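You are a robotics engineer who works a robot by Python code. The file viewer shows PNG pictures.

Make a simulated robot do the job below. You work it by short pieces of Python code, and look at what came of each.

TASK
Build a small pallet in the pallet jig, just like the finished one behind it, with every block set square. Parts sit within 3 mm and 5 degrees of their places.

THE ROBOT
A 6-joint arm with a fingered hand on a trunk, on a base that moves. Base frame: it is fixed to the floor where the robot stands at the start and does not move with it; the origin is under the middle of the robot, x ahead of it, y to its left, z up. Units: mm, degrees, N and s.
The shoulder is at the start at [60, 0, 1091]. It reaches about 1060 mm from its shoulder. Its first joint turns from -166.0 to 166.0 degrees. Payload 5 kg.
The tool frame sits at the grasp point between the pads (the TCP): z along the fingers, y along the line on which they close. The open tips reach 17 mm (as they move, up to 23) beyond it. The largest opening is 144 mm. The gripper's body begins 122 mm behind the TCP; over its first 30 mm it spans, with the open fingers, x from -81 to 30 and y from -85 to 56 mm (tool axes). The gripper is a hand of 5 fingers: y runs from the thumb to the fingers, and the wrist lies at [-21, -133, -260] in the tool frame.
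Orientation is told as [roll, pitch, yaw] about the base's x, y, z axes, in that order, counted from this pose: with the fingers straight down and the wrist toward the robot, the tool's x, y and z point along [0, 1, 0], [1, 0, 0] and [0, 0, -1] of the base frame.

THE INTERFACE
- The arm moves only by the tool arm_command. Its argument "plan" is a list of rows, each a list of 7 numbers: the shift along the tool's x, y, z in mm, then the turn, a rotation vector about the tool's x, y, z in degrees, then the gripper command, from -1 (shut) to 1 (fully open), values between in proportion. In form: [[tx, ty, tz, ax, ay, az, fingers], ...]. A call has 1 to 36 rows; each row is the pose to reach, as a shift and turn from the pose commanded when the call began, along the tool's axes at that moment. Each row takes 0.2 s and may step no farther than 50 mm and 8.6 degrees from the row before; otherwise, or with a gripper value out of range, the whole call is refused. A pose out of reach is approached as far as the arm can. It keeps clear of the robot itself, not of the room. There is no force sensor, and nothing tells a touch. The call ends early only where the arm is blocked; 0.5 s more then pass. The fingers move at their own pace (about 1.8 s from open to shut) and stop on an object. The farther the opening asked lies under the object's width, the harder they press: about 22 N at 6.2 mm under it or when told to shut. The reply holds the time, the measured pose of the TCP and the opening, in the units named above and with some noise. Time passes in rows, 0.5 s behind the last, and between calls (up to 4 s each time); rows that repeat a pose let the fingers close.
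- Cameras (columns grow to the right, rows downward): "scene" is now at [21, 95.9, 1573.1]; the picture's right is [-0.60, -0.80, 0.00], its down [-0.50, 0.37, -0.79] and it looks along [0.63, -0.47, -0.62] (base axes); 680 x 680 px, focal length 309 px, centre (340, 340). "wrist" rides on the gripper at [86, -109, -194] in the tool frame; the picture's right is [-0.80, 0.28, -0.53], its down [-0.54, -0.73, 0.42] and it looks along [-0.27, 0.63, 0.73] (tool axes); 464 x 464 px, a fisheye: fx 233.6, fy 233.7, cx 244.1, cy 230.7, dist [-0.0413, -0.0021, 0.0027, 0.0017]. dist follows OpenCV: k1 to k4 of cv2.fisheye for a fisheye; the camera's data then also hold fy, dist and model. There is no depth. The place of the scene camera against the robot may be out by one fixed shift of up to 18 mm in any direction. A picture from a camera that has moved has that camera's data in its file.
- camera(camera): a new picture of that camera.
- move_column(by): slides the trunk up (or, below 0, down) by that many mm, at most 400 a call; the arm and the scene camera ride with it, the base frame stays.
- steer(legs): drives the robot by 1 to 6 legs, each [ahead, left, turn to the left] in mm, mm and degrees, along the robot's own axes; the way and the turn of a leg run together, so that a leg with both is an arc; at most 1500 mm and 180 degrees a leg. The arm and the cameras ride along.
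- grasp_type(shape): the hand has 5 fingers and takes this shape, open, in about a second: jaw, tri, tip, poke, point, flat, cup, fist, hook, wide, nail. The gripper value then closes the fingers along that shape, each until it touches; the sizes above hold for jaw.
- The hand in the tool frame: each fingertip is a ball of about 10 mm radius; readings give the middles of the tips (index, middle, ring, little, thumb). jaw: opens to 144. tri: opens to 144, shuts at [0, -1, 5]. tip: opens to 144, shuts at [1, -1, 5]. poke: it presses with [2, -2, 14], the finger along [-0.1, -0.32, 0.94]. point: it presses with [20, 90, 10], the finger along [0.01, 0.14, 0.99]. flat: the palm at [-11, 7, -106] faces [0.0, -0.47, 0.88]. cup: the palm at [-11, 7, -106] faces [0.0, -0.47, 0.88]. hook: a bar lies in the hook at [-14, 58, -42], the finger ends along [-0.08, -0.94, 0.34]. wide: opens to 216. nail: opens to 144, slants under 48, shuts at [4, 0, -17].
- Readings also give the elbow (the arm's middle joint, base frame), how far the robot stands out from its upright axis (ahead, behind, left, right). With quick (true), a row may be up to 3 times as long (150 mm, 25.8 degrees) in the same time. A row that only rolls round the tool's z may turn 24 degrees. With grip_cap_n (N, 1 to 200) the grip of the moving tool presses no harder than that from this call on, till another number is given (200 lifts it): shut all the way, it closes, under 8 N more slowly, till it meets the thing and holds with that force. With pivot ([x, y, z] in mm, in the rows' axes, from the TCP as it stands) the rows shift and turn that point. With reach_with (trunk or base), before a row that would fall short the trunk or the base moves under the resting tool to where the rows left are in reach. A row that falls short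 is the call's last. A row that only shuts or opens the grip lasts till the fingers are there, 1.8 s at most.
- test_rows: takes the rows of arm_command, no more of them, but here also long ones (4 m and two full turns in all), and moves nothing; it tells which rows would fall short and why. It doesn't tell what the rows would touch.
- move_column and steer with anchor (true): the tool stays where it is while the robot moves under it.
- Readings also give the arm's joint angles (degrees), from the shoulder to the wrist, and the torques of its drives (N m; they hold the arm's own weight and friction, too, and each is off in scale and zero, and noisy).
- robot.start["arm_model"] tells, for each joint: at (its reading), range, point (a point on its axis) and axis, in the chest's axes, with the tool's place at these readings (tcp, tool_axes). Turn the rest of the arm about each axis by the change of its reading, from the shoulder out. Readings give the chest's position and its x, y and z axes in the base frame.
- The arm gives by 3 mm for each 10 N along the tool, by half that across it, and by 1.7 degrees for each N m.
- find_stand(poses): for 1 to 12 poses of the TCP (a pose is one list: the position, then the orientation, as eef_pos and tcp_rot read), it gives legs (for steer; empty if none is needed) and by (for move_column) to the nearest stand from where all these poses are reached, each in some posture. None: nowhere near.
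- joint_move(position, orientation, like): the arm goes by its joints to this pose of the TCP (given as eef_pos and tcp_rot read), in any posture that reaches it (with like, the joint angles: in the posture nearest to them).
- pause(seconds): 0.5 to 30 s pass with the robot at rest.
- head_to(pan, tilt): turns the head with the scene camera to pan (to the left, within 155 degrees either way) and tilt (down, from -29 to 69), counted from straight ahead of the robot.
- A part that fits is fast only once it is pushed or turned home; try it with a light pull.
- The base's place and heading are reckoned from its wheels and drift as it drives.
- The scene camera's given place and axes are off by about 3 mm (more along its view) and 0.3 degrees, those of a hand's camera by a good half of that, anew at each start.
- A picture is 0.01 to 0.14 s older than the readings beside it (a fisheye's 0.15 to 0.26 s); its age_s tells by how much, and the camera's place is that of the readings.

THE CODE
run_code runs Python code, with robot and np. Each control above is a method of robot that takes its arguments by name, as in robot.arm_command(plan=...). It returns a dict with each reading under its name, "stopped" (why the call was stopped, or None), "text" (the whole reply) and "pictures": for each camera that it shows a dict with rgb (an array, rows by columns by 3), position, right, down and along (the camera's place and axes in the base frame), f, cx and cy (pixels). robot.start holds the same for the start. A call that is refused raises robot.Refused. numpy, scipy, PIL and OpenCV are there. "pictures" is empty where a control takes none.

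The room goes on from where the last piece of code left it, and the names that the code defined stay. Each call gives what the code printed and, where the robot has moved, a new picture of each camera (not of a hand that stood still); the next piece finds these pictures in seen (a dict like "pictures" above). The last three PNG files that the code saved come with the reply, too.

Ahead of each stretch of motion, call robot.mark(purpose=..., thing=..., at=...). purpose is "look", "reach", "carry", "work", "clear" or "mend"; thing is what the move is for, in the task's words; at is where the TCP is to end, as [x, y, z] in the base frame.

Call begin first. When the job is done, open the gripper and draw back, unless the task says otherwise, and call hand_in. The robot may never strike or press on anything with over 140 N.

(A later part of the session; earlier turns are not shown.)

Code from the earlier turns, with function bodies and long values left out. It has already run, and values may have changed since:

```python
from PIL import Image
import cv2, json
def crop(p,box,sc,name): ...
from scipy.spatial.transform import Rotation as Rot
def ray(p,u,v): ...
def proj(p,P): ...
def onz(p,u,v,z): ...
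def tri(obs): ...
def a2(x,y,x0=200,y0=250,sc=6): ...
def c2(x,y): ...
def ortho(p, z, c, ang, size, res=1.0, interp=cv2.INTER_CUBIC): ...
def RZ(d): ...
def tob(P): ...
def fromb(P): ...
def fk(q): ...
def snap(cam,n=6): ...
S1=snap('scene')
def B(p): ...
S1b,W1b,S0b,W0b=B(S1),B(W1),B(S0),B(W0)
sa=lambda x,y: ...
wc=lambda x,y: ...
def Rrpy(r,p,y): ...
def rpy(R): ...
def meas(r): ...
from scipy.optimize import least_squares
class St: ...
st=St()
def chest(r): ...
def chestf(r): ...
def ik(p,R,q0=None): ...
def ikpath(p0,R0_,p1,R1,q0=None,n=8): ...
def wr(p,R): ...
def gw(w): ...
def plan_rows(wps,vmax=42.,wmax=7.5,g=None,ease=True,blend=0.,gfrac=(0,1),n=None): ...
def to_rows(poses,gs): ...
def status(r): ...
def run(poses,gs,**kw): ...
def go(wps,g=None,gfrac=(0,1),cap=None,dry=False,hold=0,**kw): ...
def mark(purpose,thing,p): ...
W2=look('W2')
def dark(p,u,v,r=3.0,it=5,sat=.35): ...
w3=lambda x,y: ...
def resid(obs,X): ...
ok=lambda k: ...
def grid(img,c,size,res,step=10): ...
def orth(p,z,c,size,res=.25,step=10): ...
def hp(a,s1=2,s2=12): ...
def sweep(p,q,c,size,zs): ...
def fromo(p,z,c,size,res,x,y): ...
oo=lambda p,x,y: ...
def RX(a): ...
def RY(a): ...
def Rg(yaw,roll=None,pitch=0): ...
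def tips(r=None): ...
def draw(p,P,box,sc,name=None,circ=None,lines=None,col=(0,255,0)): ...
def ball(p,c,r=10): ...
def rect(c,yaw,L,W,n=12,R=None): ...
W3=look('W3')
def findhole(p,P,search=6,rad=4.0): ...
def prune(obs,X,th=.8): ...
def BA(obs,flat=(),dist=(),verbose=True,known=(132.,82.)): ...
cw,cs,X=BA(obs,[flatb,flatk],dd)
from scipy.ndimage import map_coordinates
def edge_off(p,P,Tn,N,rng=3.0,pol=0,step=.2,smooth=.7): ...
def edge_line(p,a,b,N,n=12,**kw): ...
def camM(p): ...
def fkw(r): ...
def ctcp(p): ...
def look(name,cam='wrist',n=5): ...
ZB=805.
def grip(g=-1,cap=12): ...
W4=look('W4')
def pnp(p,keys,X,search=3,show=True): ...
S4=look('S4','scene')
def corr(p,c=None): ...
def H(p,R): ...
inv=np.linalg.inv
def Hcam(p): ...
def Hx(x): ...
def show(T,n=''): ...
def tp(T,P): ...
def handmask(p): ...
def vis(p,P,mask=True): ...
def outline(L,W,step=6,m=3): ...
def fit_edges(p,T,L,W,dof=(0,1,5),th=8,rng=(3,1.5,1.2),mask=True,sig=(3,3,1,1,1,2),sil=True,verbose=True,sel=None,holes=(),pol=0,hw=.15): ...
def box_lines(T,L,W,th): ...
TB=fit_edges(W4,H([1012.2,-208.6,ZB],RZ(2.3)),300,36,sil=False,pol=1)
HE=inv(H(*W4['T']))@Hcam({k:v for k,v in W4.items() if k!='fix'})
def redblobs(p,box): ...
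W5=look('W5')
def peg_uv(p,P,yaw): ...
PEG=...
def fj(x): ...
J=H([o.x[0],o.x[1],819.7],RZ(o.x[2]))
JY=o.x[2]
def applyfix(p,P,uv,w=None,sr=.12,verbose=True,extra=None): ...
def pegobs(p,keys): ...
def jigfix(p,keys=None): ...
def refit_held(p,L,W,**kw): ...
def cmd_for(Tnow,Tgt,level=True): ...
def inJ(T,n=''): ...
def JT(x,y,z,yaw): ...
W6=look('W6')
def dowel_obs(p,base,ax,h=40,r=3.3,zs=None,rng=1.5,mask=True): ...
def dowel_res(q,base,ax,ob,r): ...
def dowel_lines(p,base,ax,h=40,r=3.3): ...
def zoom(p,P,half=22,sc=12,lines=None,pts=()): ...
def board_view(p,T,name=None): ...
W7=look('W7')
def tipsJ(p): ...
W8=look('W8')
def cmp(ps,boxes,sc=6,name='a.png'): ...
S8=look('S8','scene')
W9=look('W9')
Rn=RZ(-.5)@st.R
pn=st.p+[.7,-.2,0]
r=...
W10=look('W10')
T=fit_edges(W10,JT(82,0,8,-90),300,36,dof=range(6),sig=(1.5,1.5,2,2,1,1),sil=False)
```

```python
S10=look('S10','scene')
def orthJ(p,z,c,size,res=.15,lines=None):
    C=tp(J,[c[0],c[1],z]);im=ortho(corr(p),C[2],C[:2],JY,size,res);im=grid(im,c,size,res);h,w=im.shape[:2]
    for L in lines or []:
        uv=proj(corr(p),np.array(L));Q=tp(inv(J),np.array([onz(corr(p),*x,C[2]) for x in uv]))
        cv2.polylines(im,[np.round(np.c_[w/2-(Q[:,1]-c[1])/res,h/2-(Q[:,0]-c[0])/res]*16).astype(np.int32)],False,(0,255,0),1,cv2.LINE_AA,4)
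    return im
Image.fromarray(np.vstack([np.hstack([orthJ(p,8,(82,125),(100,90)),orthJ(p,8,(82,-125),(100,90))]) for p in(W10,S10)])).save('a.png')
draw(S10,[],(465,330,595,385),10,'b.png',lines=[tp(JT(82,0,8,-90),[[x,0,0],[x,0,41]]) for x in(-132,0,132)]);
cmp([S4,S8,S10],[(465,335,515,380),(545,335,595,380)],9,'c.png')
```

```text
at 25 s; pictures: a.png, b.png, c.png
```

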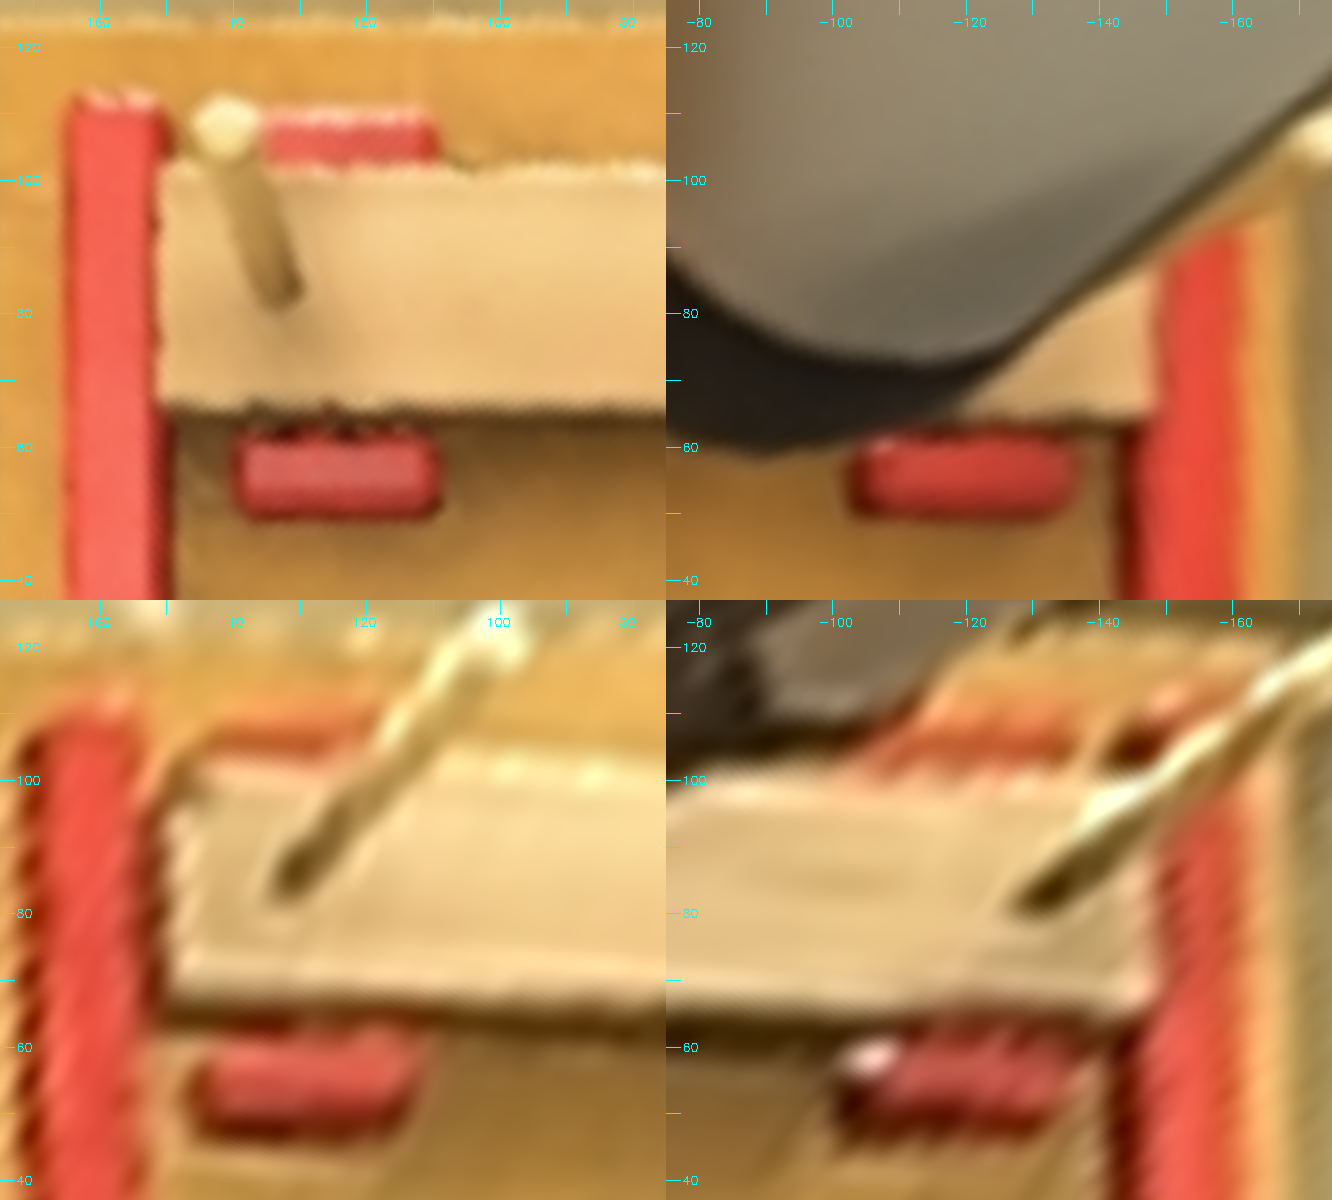

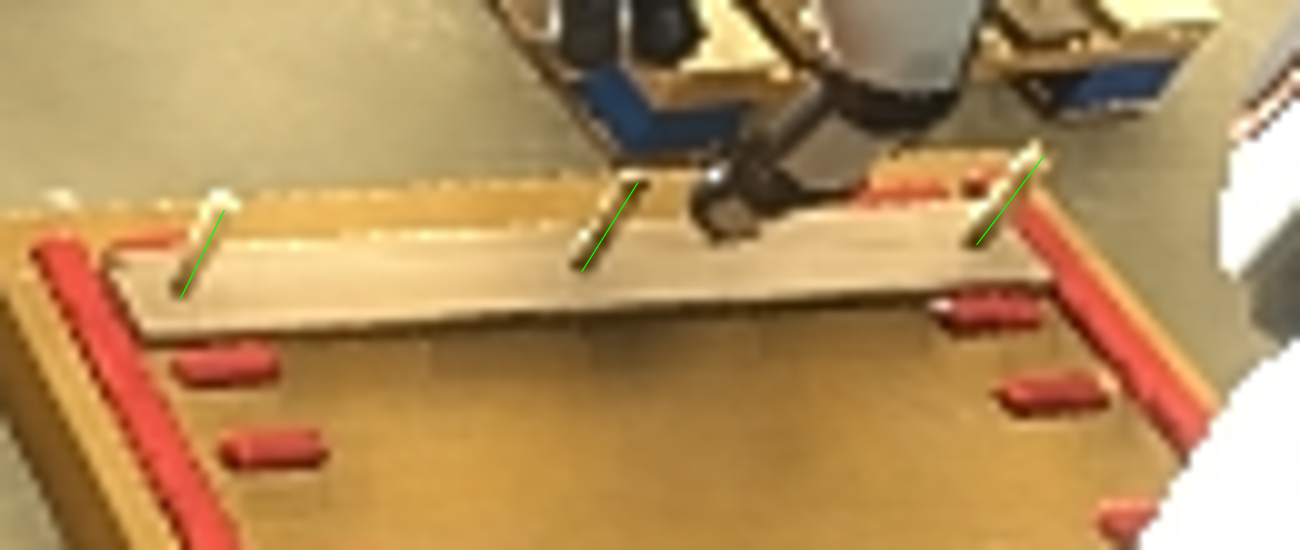

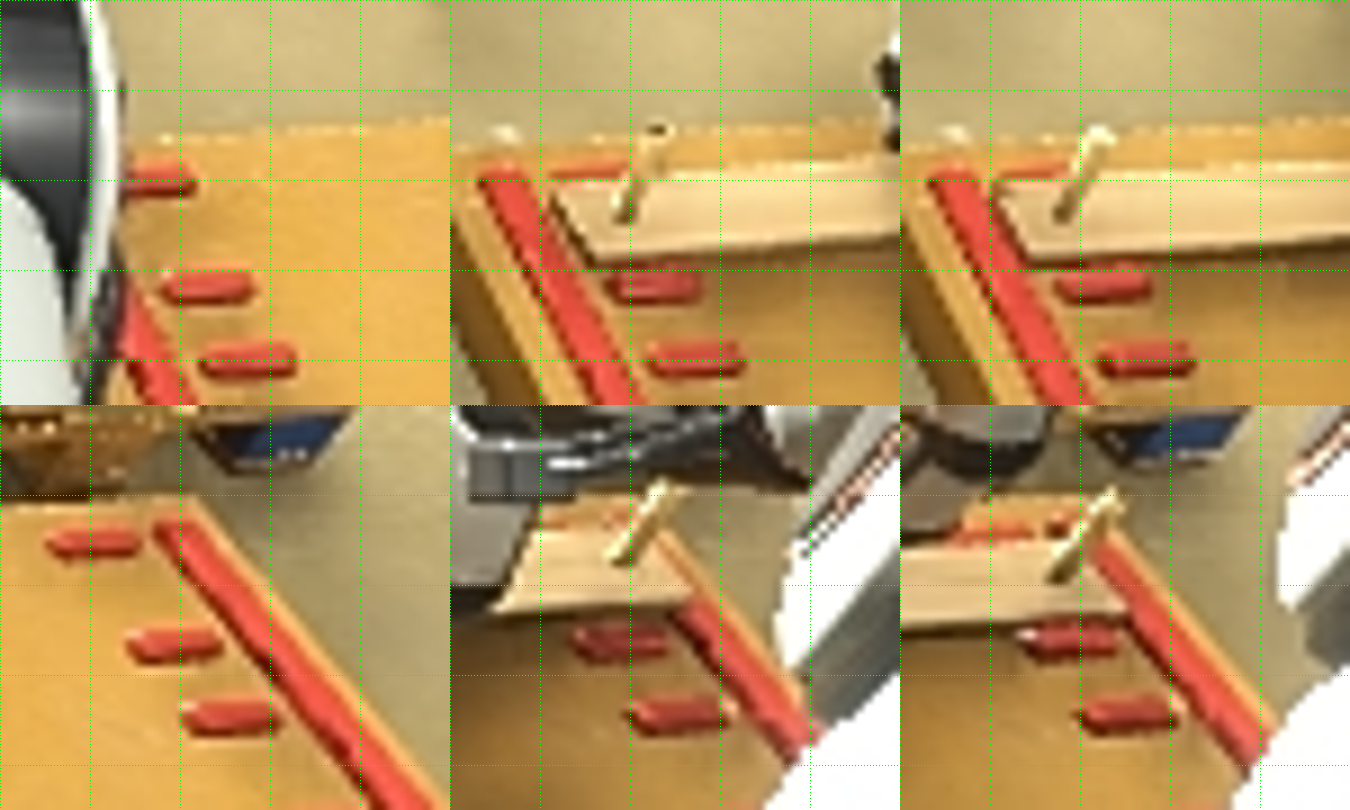

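```python
OFF=np.array([1.2,-3.5,-2.0])  # commanded minus true TCP near the jig
def JP(x,y,z): return tp(J,[x,y,z])+OFF
Rp=Rg(JY)
mark('work','bottom board',JP(82,90,25))
go([(JP(82,40,78),Rp),(JP(82,90,60),Rp),(JP(82,90,33),Rp)],g=gw(2),gfrac=(0,.5),blend=1,vmax=28)
r=run([(JP(82,90,z)+d,Rp) for z,d in[(29,0),(26,0),(24.5,np.array([-.7,-.7,0])),(23.5,np.array([-1.3,-1.3,0])),(23,np.array([-.5,-.5,0])),(23,np.array([-.5,-.5,0]))]],[gw(2)]*6)
W11=look('W11');jigfix(W11,[k for k in PEG if k[0] in(1,2,3,4)]);print(tipsJ(W11))
S11=look('S11','scene')
Image.fromarray(np.vstack([np.hstack([orthJ(p,8,(82,125),(100,90)),orthJ(p,8,(82,-125),(100,90))]) for p in(W11,S11)])).save('a.png')
```

```text
t 26.8 pos [ 864.83 -587.15  852.  ] rpy [ 0.1 -2.3 -0.8] err [-0.64  1.89  1.3 ] [ 0.1 -0.2  0.1] w 0.3 stop None
  q [43.7, 39.4, 0.0, 90.3, 45.7, 37.3, -96.6] tau [-0.18, -34.12, -0.55, -14.68, 1.52, 0.26, 0.07] chest [ 236.46 -191.43 1090.5 ]
t 28.2 pos [ 865.15 -588.2   844.5 ] rpy [ 0.1 -2.4 -0.8] err [0.18 1.34 3.8 ] [ 0.1 -0.3  0.1] w 0.3 stop None
  q [43.8, 40.0, 0.0, 90.4, 46.9, 36.9, -97.8] tau [-0.18, -31.57, -0.02, -13.53, 0.91, 0.15, 0.01] chest [ 236.31 -191.27 1090.5 ]
W11 camTCP [ 864.09 -586.37  843.95] [ 0.24 -2.3  -0.75] err [-0.88  3.17  3.25] [ 0.24 -0.21  0.15]
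fix [ 0.07 -1.05 -1.02  0.32  0.01 -0.01] res px [0.57 0.58 0.15 0.72 0.43 0.27 0.84]
[[ 87.36 100.83  16.68]
 [ 87.45  78.11  18.16]
 [ 75.09  89.07  18.87]]
at 30 s; pictures: scene, wrist, a.png
```

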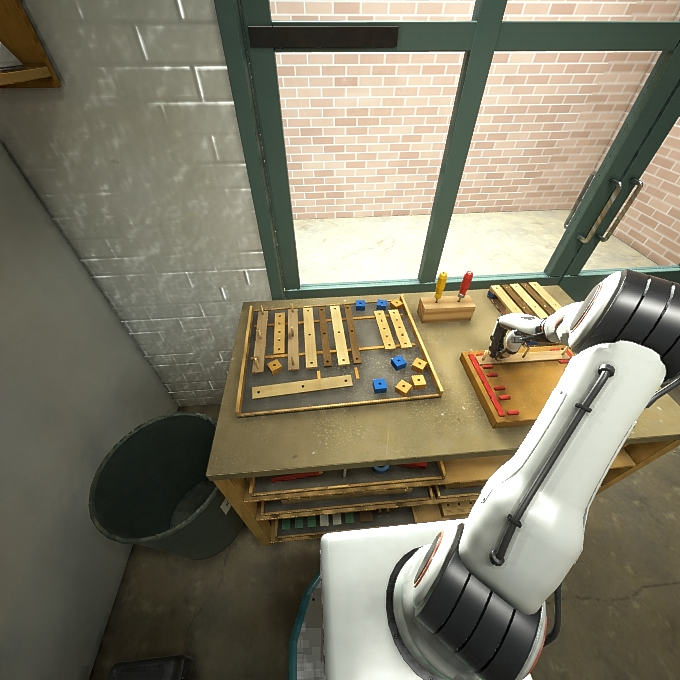

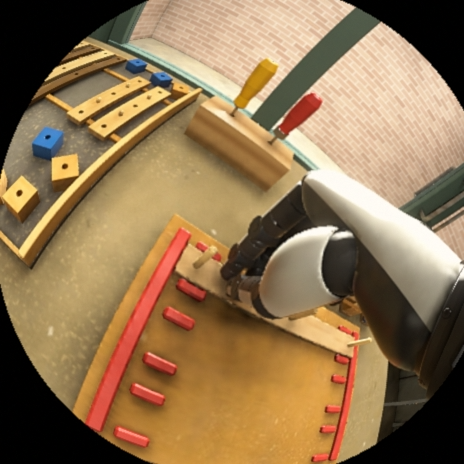

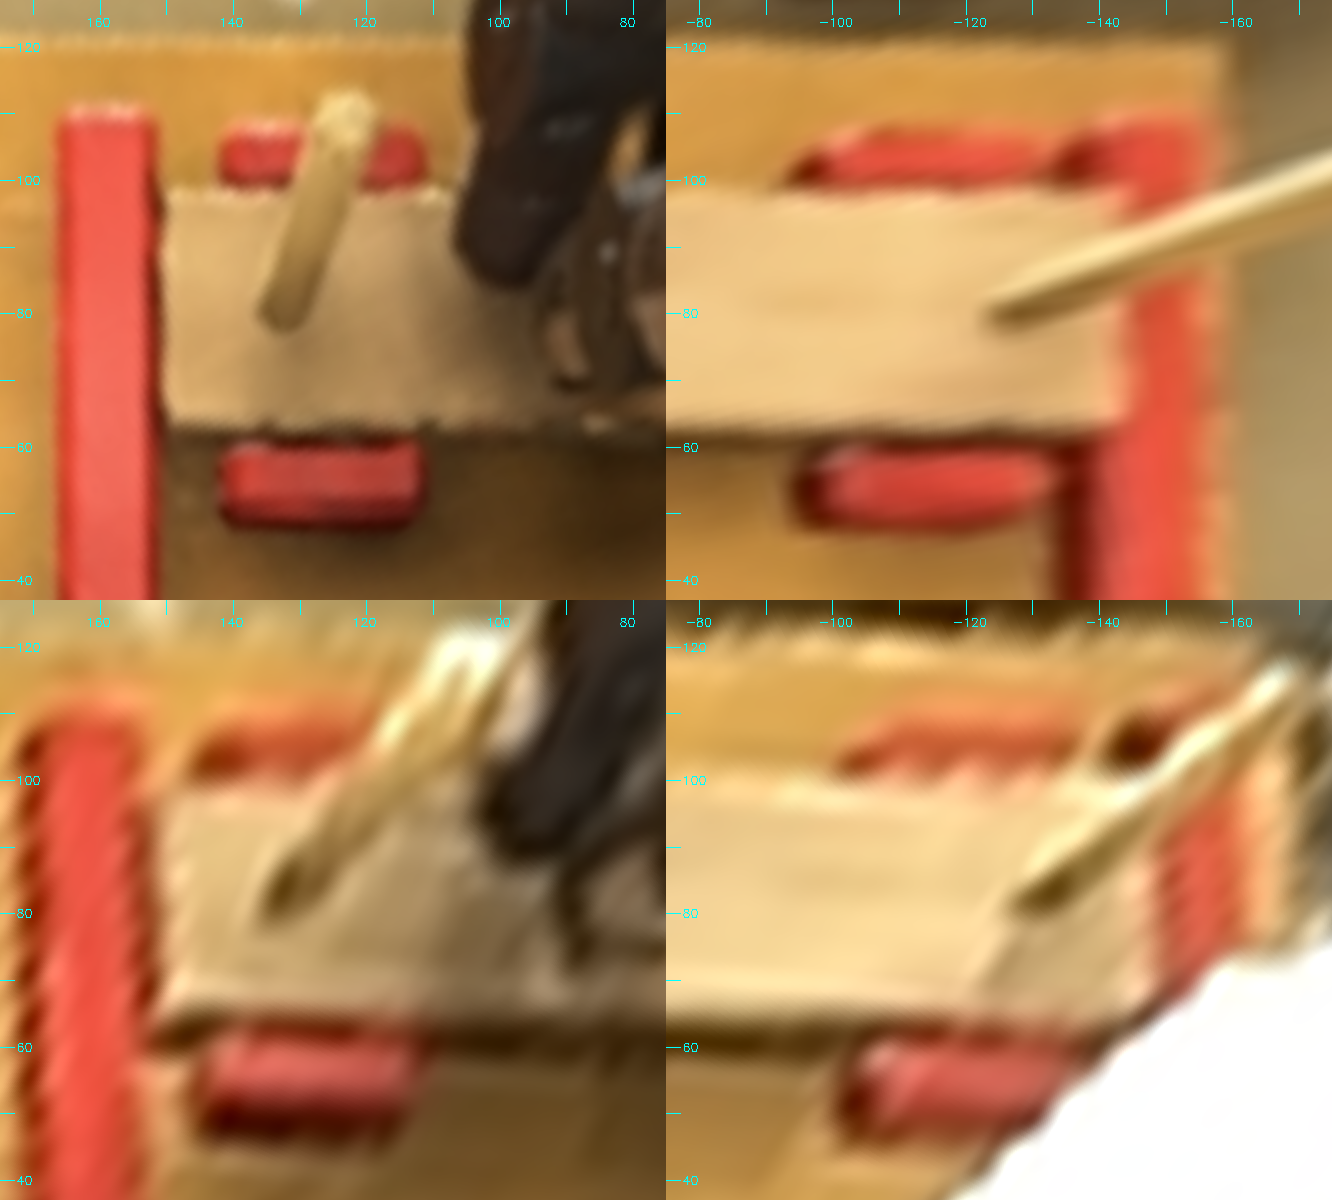

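```python
from scipy.spatial import ConvexHull
from scipy.ndimage import gaussian_filter1d
def cbox(c,L,W,Hh,ch):
    V=[]
    for a in(1,-1):
        for b in(1,-1):
            V+=[(a*(L/2-ch),b*(W/2-ch),Hh),(a*L/2,b*(W/2-ch),Hh-ch),(a*(L/2-ch),b*W/2,Hh-ch),(a*L/2,b*(W/2-ch),0),(a*(L/2-ch),b*W/2,0)]
    return np.array(V)+[c[0],c[1],0]
JM=dict(a1=24.5,a2=57.5,pv=125.2,pw=12.,pl=31.,ph=7.,ch=2.,rv=158.3,rw=15.,rl=222.,rh=7.,rc=2.,PL=245.,PW=345.,dv=0.,dil=0.)
def jig_bodies(m):
    Bd=[cbox((s*u,t*m['pv']),m['pw'],m['pl'],m['ph'],m['ch']) for s in(1,-1) for u in(m['a1'],m['a2'],82+m['a1']) for t in(1,-1)]
    Bd+=[cbox((0,t*m['rv']+m['dv']),m['rl'],m['rw'],m['rh'],m['rc']) for t in(1,-1)]
    return np.array(Bd)
def occluded(o,P,boxes):
    """o: camera, P: points, boxes: list of (T,L,W,th) with T the top face's middle; all in one frame"""
    occ=np.zeros(len(P),bool)
    for T,L,W,th in boxes:
        Ti=inv(T);a=tp(Ti,o);b=tp(Ti,P);d=b-a;lo_=np.array([-L/2,-W/2,-th]);hi_=np.array([L/2,W/2,0])
        with np.errstate(divide='ignore',invalid='ignore'):
            t1=(lo_-a)/d;t2=(hi_-a)/d
        tn=np.minimum(t1,t2).max(1);tf=np.maximum(t1,t2).min(1);occ|=(tn<tf)&(tn<1-1e-3)&(tf>0)
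    return occ
def prof_edge(p,uv,n,chan,rng=2.0,pol=1):
    t=np.arange(-rng-2,rng+2.01,.2);tn=np.c_[-n[:,1],n[:,0]];pr=0
    for a in(-1,0,1):
        q=uv[:,None]+t[None,:,None]*n[:,None]+a*tn[:,None];pr=pr+map_coordinates(chan,[q[...,1],q[...,0]],order=1,mode='nearest')/3
    g=gaussian_filter1d(pr,2.5,axis=1,order=1)/.2;g=g*pol if pol else np.abs(g);g[:,np.abs(t)>rng+.9]=0;i=g.argmax(1);mx=g.max(1)
    w=np.clip(g-.6*mx[:,None],0,None)*(np.abs(t[None]-t[i][:,None])<1.5);o=(w*t).sum(1)/np.maximum(w.sum(1),1e-9)
    return o,mx*(np.abs(t[i])<=rng)
def jig_obs(p,boxes=(),rng=2.5,m=None):
    m=m or JM;q=corr(p);Bd=jig_bodies(m);oJ=tp(inv(J),q['position']);out=[]
    for bi,V in enumerate(Bd):
        d=V-oJ;pl=d[:,:2]/-d[:,2:]*200;hv=ConvexHull(pl).vertices
        for a,b in zip(hv,np.roll(hv,-1)):
            Lg=np.linalg.norm(V[a]-V[b])
            if Lg<6: continue
            for t in (np.arange(int(Lg/(6 if Lg<50 else 10)))+.5)/int(Lg/(6 if Lg<50 else 10)): out.append((bi,a,b,.12+.76*t))
    out=np.array(out);bi,a,b=out[:,:3].astype(int).T;t=out[:,3:];A=tp(J,Bd[bi,a]);Bq=tp(J,Bd[bi,b]);P=A*(1-t)+Bq*t;Tn=(Bq-A)/np.linalg.norm(Bq-A,axis=1)[:,None]
    uv=proj(q,P);tt=proj(q,P+Tn)-proj(q,P-Tn);n=np.c_[-tt[:,1],tt[:,0]];n/=np.linalg.norm(n,axis=1)[:,None]
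    cen=tp(J,Bd[bi].mean(1));Cn=cen+Tn*((P-cen)*Tn).sum(1)[:,None];n*=np.sign(((uv-proj(q,Cn))*n).sum(1))[:,None]
    k=vis(p,P)&~occluded(q['position'],P,[(T@H([0,0,1.5],np.eye(3)),L+5,W+5,th+3) for T,L,W,th in boxes])
    im=p['rgb'].astype(np.float32);chan=im[...,1]-.6*im[...,0]-.4*im[...,2]
    o,mx=prof_edge(p,uv,n,chan,rng);k&=mx>5
    return dict(bi=bi[k],a=a[k],b=b[k],t=t[k],uv=(uv+o[:,None]*n)[k],n=n[k])
def jig_res(q,ob,Bd,dil):
    P=tp(J,Bd[ob['bi'],ob['a']]*(1-ob['t'])+Bd[ob['bi'],ob['b']]*ob['t']);return ((proj(q,P)-ob['uv'])*ob['n']).sum(1)+dil
def movecam(q0,x):
    q=dict(q0);q['position']=q0['position']+x[:3];M=Rot.from_rotvec(np.radians(x[3:])).as_matrix()@camM(q0);q['right'],q['down'],q['along']=M.T;return q
rob=lambda e,c=2:np.sign(e)*np.sqrt(c*np.log1p(e**2/c))
views=[W5,W6,W7,W8,W9,W10,W11];B1box=(JT(82,0,8,-90),300,36,8)
hb=lambda p:(Hcam(p)@st.held,300,36,8)
bx=[[hb(p)] for p in views[:5]]+[[B1box],[B1box]]
W11['fix']=np.zeros(6);W5['fix']=np.zeros(6)
keys=['a1','pv','pw','pl','ph','ch','rv','rw','rl','rh','rc','dv','dil','a2']
for it in range(4):
    ob=[jig_obs(p,b,3 if it<2 else 1.5) for p,b in zip(views,bx)];q0=[corr({k:v for k,v in p.items() if k!='fix'}) for p in views]
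    def f(x,det=False):
        m=dict(JM);m.update(zip(keys,x[:len(keys)]));Bd=jig_bodies(m);F=x[len(keys):].reshape(-1,6)
        R=[jig_res(movecam(q,y),o,Bd,m['dil']) for q,y,o in zip(q0,F,ob)]
        if det:return R
        return np.r_[rob(np.concatenate(R)/.4),(F[:,:3]/1.2).ravel(),(F[:,3:]/.08).ravel(),(m['ch']-2)/.5,(m['rc']-2)/.5,m['dil']/.3,(m['a1']+m['a2']-82)/.02]
    o=least_squares(f,np.r_[[JM[k] for k in keys],np.concatenate([p['fix'] for p in views])])
    JM.update(zip(keys,o.x[:len(keys)]))
    for p,y in zip(views,o.x[len(keys):].reshape(-1,6)):p['fix']=y
print({k:round(float(v),2) for k,v in JM.items()})
for p,R in zip(views,f(o.x,True)): print(p['fix'],len(R),np.median(np.abs(R)).round(2),'true-cmd',(Hcam(p)@inv(HE))[:3,3]-p['cmd'][0])
T=fit_edges(W11,JT(82,0,8,-90),300,36,dof=range(6),sig=(1.5,1.5,2,1,.5,1),sil=False);inJ(T,'board');print(tipsJ(W11),tipsJ(W7))
Image.fromarray(np.vstack([np.hstack([orthJ(p,8,(82,125),(100,90)),orthJ(p,8,(82,-125),(100,90))]) for p in(W11,)])).save('a.png')
```

```text
{'a1': 24.54, 'a2': 57.47, 'pv': 125.08, 'pw': 10.28, 'pl': 30.85, 'ph': 3.54, 'ch': 1.55, 'rv': 158.95, 'rw': 14.89, 'rl': 229.27, 'rh': 3.86, 'rc': 2.12, 'PL': 245.0, 'PW': 345.0, 'dv': -0.26, 'dil': 0.31}
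[ 0.13 -0.57 -1.35  0.09 -0.03 -0.11] 178 0.12 true-cmd [-2.28  2.46 -0.05]
[-0.46  0.5  -1.   -0.01  0.01 -0.16] 153 0.09 true-cmd [-1.13  3.9   0.22]
[-0.36  0.96 -0.85  0.01 -0.06 -0.06] 155 0.12 true-cmd [-1.26  2.58  5.44]
[ 0.71  1.31 -1.61  0.01  0.1  -0.09] 156 0.1 true-cmd [-1.53  2.58  1.33]
[-0.99  1.08 -0.72 -0.   -0.01 -0.01] 161 0.1 true-cmd [-1.6   3.35  1.2 ]
[ 0.49  0.22 -4.38  0.09 -0.07 -0.16] 175 0.12 true-cmd [-0.97  4.62 -4.04]
[ 0.15  0.4  -0.89  0.01 -0.02 -0.1 ] 176 0.11 true-cmd [-0.8   3.43  2.4 ]
fit [-0.39  0.28 -1.37 -0.49  0.04  0.07] n 77 med 0.14 holes []
board [82.28  0.39  6.63] rpy [ -0.49   0.04 -89.93]
[[ 87.46 101.06  17.27]
 [ 87.51  78.35  18.87]
 [ 75.16  89.34  19.52]] [[105.56   9.74  11.17]
 [106.69 -15.94  12.89]
 [ 54.36  -3.     9.91]]
at 30 s; pictures: a.png
```

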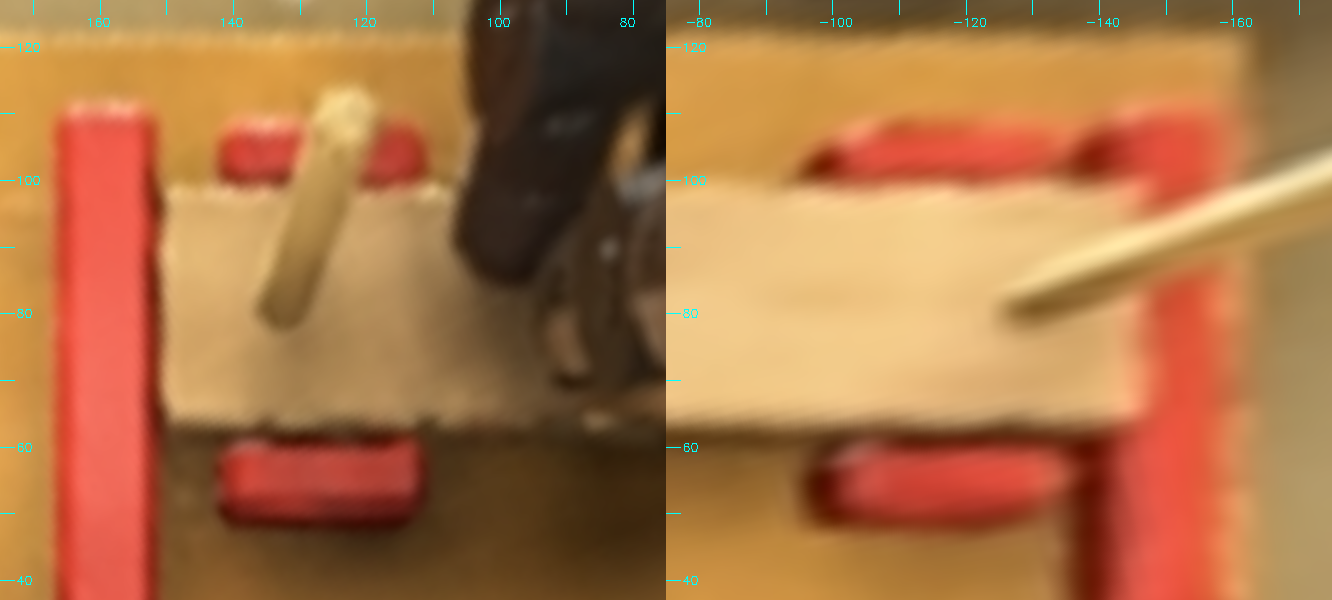

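```python
ZP=-1.4;OFF=np.array([1.2,-3.3,-.3])
def jigfix(p,boxes=(),extra=None,verbose=True):
    p['fix']=np.zeros(6);q0=corr(p);Bd=jig_bodies(JM)
    for rg in(4,2,1.5):
        ob=jig_obs(p,boxes,rg)
        def f(x):
            q=movecam(q0,x);e=rob(jig_res(q,ob,Bd,JM['dil'])/.4)
            return np.r_[e,x[:3]/1.5,(x[3:]-[0,0,-.08])/.08]
        o=least_squares(f,p['fix']);p['fix']=o.x
    if verbose: print('jigfix',o.x,'n',len(ob['bi']),'med',(np.median(np.abs(o.fun[:-6]))*.4).round(2),'sd',np.sqrt(np.diag(inv(o.jac.T@o.jac))).round(2),'true-cmd',(Hcam(p)@inv(HE))[:3,3]-p['cmd'][0])
def vplane(p,u,vr=(-500,300),zr=(0,820),res=2):
    vv,zz=np.meshgrid(np.arange(vr[1],vr[0],-res),np.arange(zr[1],zr[0],-res));uv=proj(corr(p),np.stack([np.full(vv.shape,u),vv,zz],-1)).astype(np.float32)
    im=cv2.remap(p['rgb'],uv[...,0],uv[...,1],cv2.INTER_CUBIC);im[::25,::4]=(0,255,0);return im
Image.fromarray(np.vstack([np.hstack([vplane(p,u,(-100,300),res=1.6) for p in(S0b,S1b,W0b)]) for u in(600,620)])).save('a.png')
for uv in[(208,478),(300,468),(430,455)]: print(onz(corr(S1b),*uv,779.5))
for uv in[(60,300),(150,348),(300,390)]: print(onz(corr(W1b),*uv,779.5))
Image.fromarray(orth(W1b,779.5,(600,-400),(600,200),.5)).save('b.png')
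crop(S1,(190,440,480,600),4,'c.png')
```

```text
[599.42 264.3  779.5 ]
[600.8   38.11 779.5 ]
[ 599.9  -299.17  779.5 ]
[ 569.04 -201.58  779.5 ]
[ 582.9  -381.86  779.5 ]
[ 600.08 -749.22  779.5 ]
at 30 s; pictures: a.png, b.png, c.png
```

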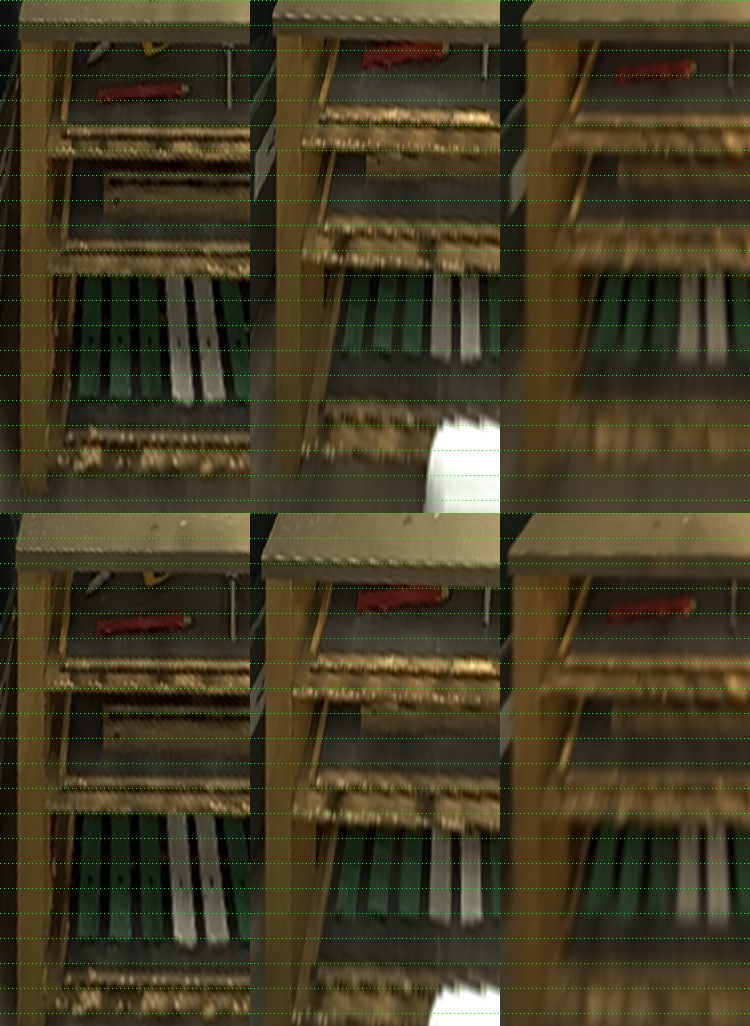

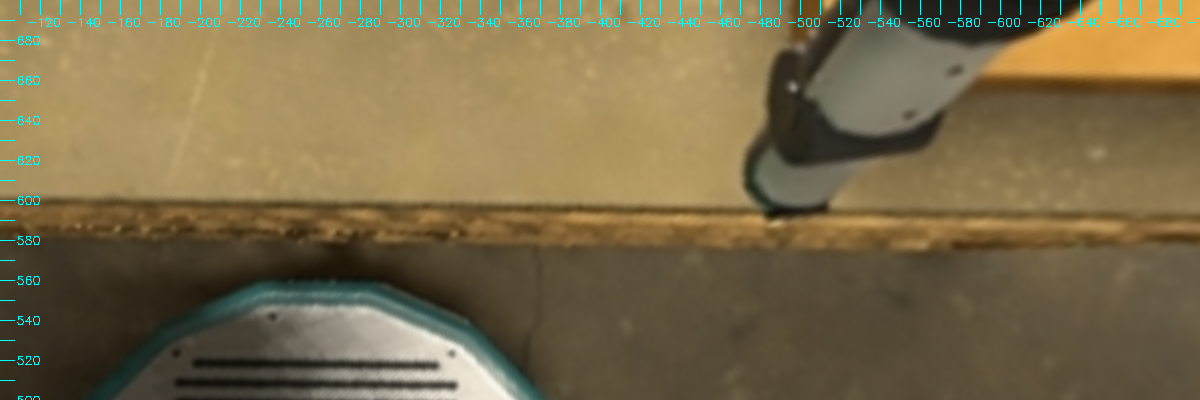

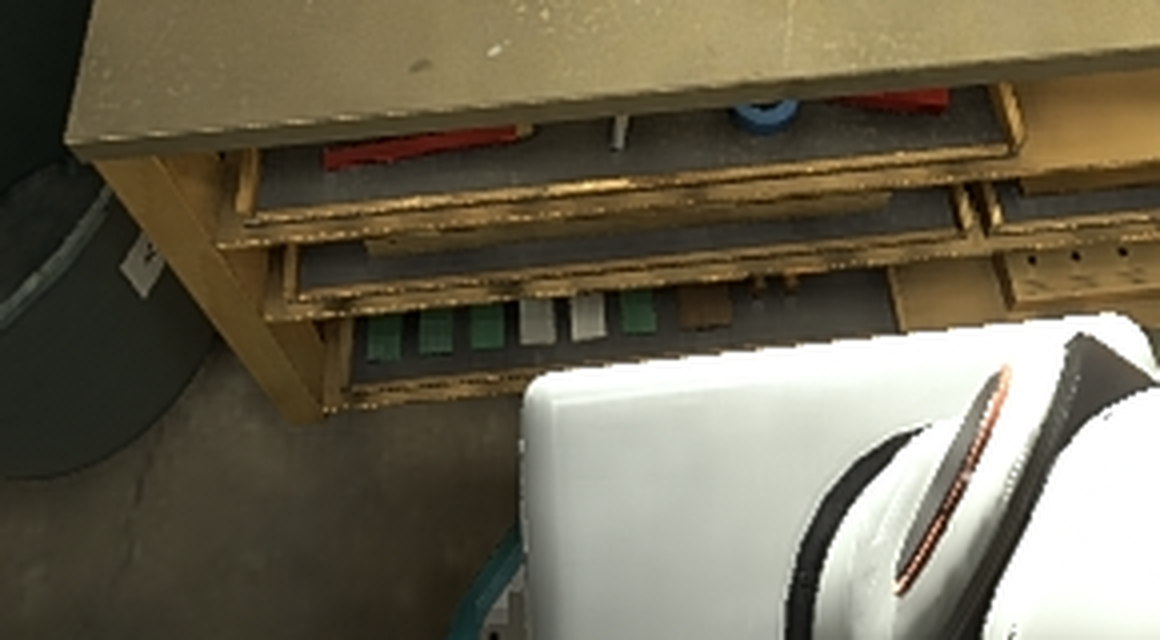

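```python
Image.fromarray(np.hstack([orth(S10,ZB,(1050,100),(240,380),.33),orth(W1b,ZB,(1050,100),(240,380),.33)])).save('a.png')
TB2=fit_edges(S10,H([1059,53,ZB],RZ(1)),300,36,sil=False,pol=1,rng=(5,3,2.5));show(TB2)
TB1=fit_edges(S10,H([1058,163,ZB],RZ(1)),300,36,sil=False,pol=1,rng=(5,3,2.5));show(TB1)
TD1=fit_edges(S10,H([1059.6,-3,ZB],RZ(1)),300,36,sil=False,pol=1,rng=(5,3,2.5));show(TD1);print(X['D1m'])
# wall top
for p in(S10,W1b,W2,W3):
    print(corr(p)['position'])
W2['fix']=np.zeros(6);W2['fix']=pnp(W2,['C2n','C2m','C2f','C3n','C3m','C3f','b1','b2','p2','p4','b4','D3m','D3r','D1n'],X)
Image.fromarray(np.vstack([np.hstack([orth(p,z,(850,200),(120,200),.33) for p in(S10,W1b,W2,W0b)]) for z in(815,825)])).save('b.png')
```

```text
fit [-1.38  2.19  0.    0.    0.   -0.29] n 117 med 0.13 holes []
 [1057.58   55.16  805.  ] rpy [0.   0.   0.71]
fit [-1.06  3.93  0.    0.    0.   -0.16] n 117 med 0.21 holes []
 [1056.88  166.91  805.  ] rpy [0.   0.   0.84]
fit [-0.52  0.65  0.    0.    0.   -0.24] n 118 med 0.21 holes []
 [1059.07   -2.36  805.  ] rpy [0.   0.   0.76]
[1059.87   -2.83  805.08]
[ 271.36  -29.42 1560.21]
[ 565.53 -311.72 1200.88]
[ 905.1  -326.21 1130.78]
[ 925.34 -325.4  1022.26]
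pnp [ 1.23 -2.11 -2.02 -0.07  0.01 -0.  ] res [ 0.   0.  -0.1 -0.  -0.1 -0.   0.   0.   0.   0.  -0.  -0.  -0.1 -0.1  0.1  0.   0.   0.   0.  -0.1  0.   0.1  0.  -0.  -0.3  0.1  0.1 -0. ]
at 30 s; pictures: a.png, b.png
```

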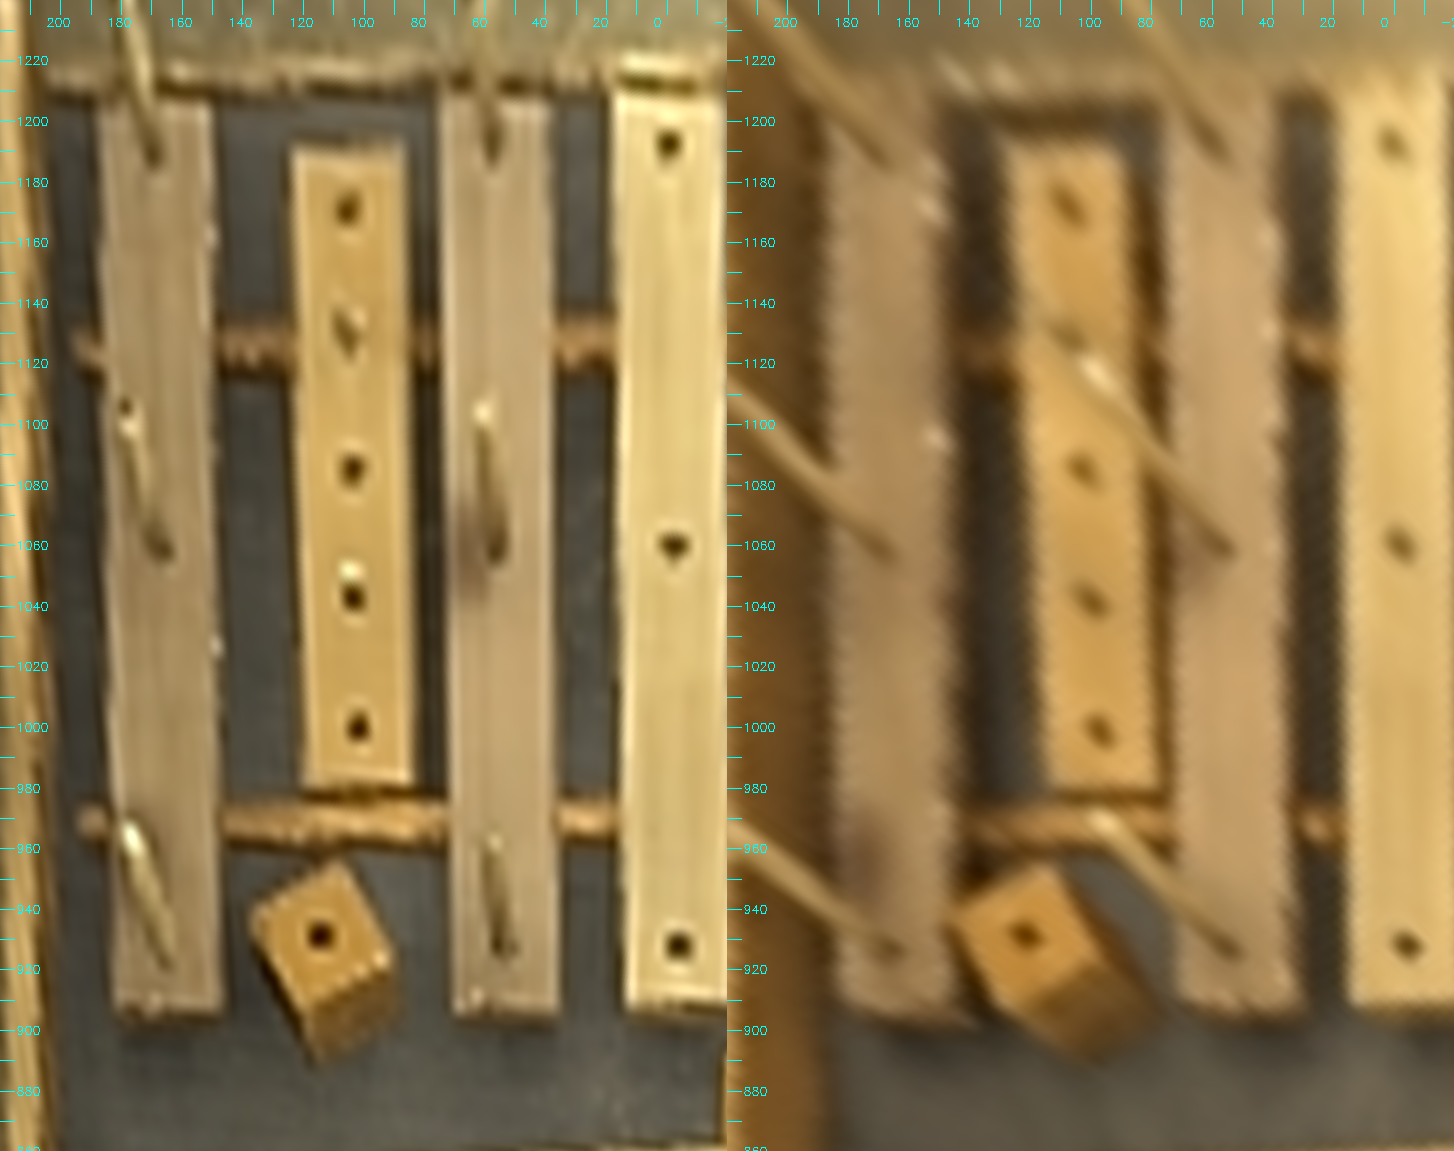

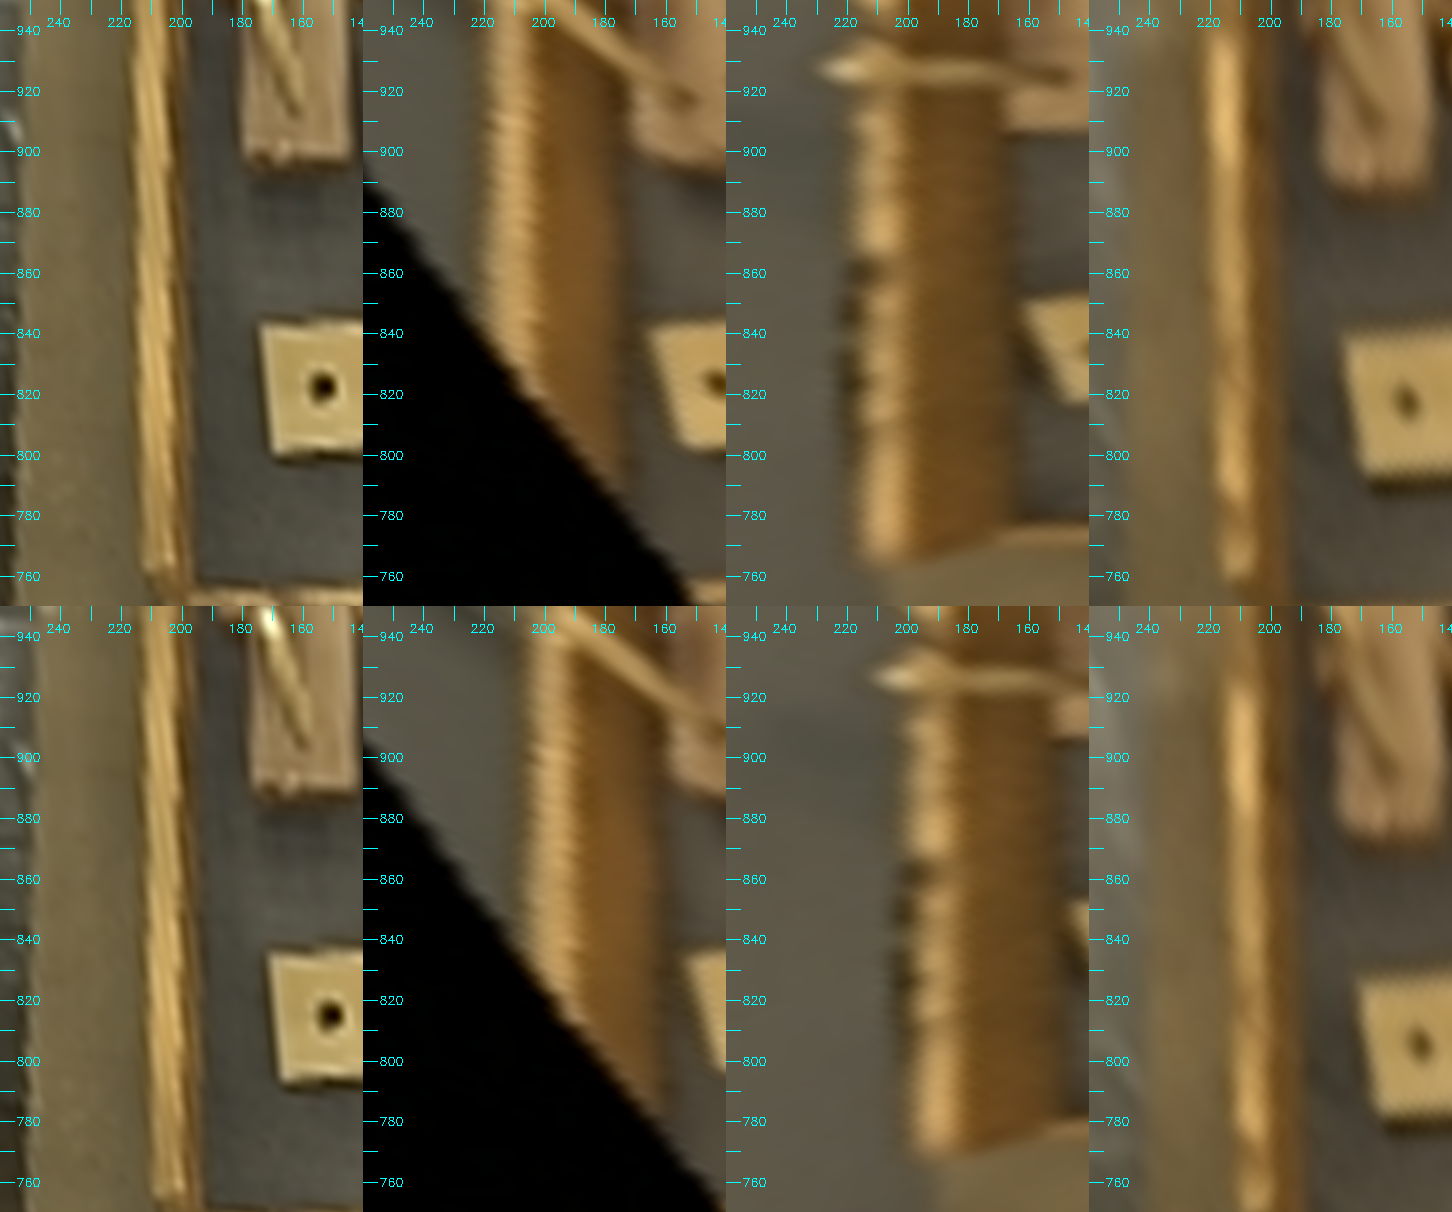

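```python
mark('clear','bottom board',[880,-330,915])
go([(st.p+[0,0,45],st.R),(st.p+[0,60,72],Rg(8)),(np.array([900,-330,915.]),Rg(45,pitch=-4))],blend=1.2,g=gw(60),gfrac=(.4,1))
mark('reach','bottom board',[1057,55,836])
r0=st.r;p0,R0m=meas(r0)
def steer(a,l,t=0):
    r0=st.r;r=robot.steer(legs=[[a,l,t]]);st.r=r
    b0=np.array(r0['robot x, y, heading']);b1=np.array(r['robot x, y, heading'])
    D=H(tob([*b1[:2],0]),RZ(b1[2]))@inv(H(tob([*b0[:2],0]),RZ(b0[2])));C=D@H(st.p,st.R);st.p,st.R=C[:3,3],C[:3,:3]
    print('base',tob([*b1[:2],0]),b1[2]);status(r);return r
steer(31,43)
r=robot.grasp_type(shape='tip');st.r=r;st.g=1;print(r['fingertips'])
r=go([(np.array([1030,-60,905.]),Rg(84,0,-7)),(np.array([1057,55,885.]),Rg(90.7,0,-8))],blend=1,g=gw(24),gfrac=(0,.8),hold=2);print(r['fingertips'])
W12=look('W12');S12=look('S12','scene')
draw(W12,tips()[[0,2]],(60,130,400,440),4,'a.png',lines=[box_lines(T,300,36,8)[0] for T in(TB1,TB2,TD1)]);
```

```text
t 33.4 pos [ 901.43 -329.9   915.7 ] rpy [-3.9 -2.2 45.1] err [1.43 0.1  0.7 ] [ 0.15 -0.   -0.04] w 60.8 stop None
  q [24.9, 29.2, 0.0, 96.7, 35.7, 56.4, -120.0] tau [0.13, -30.28, -0.34, -15.13, 1.92, 0.97, 0.1] chest [ 237.75 -191.87 1090.6 ]
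base [ 264.   -149.62    0.  ] -17.4
t 34.6 pos [ 932.15 -287.23  914.8 ] rpy [-3.9 -2.2 45.1] err [ 1.42 -2.14 -0.2 ] [ 0.15 -0.   -0.14] w 60.8 stop None
  q [24.9, 29.1, 0.0, 96.8, 35.7, 56.4, -120.0] tau [-0.23, -29.93, -0.05, -15.17, 1.96, 1.02, 0.17] chest [ 268.39 -148.6  1091.4 ]
[[0.3, 76.7, 5.6], [-12.4, -4.0, -62.8], [-35.1, -9.9, -78.6], [-51.3, -12.7, -86.3], [0.6, -81.5, 2.8]]
t 39.0 pos [1059.15   53.3   885.  ] rpy [-7.9  0.  90.6] err [ 2.15 -1.7   0.  ] [-0.   0.1 -0.1] w 22.6 stop None
  q [-6.1, 57.8, 0.0, 51.6, 18.7, 77.3, -125.4] tau [-0.36, -40.2, -0.64, -15.86, 2.16, 0.96, 0.16] chest [ 268.66 -147.78 1091.1 ]
[[0.3, 22.9, 6.0], [-11.2, -5.2, -67.3], [-35.1, -9.8, -78.0], [-51.9, -11.0, -87.4], [0.1, -25.0, 4.2]]
W12 camTCP [1059.24   52.9   885.39] [-8.03 -0.06 90.59] err [ 2.24 -2.1   0.39] [ 0.06 -0.03 -0.11]
at 39 s; pictures: scene, wrist, a.png
```

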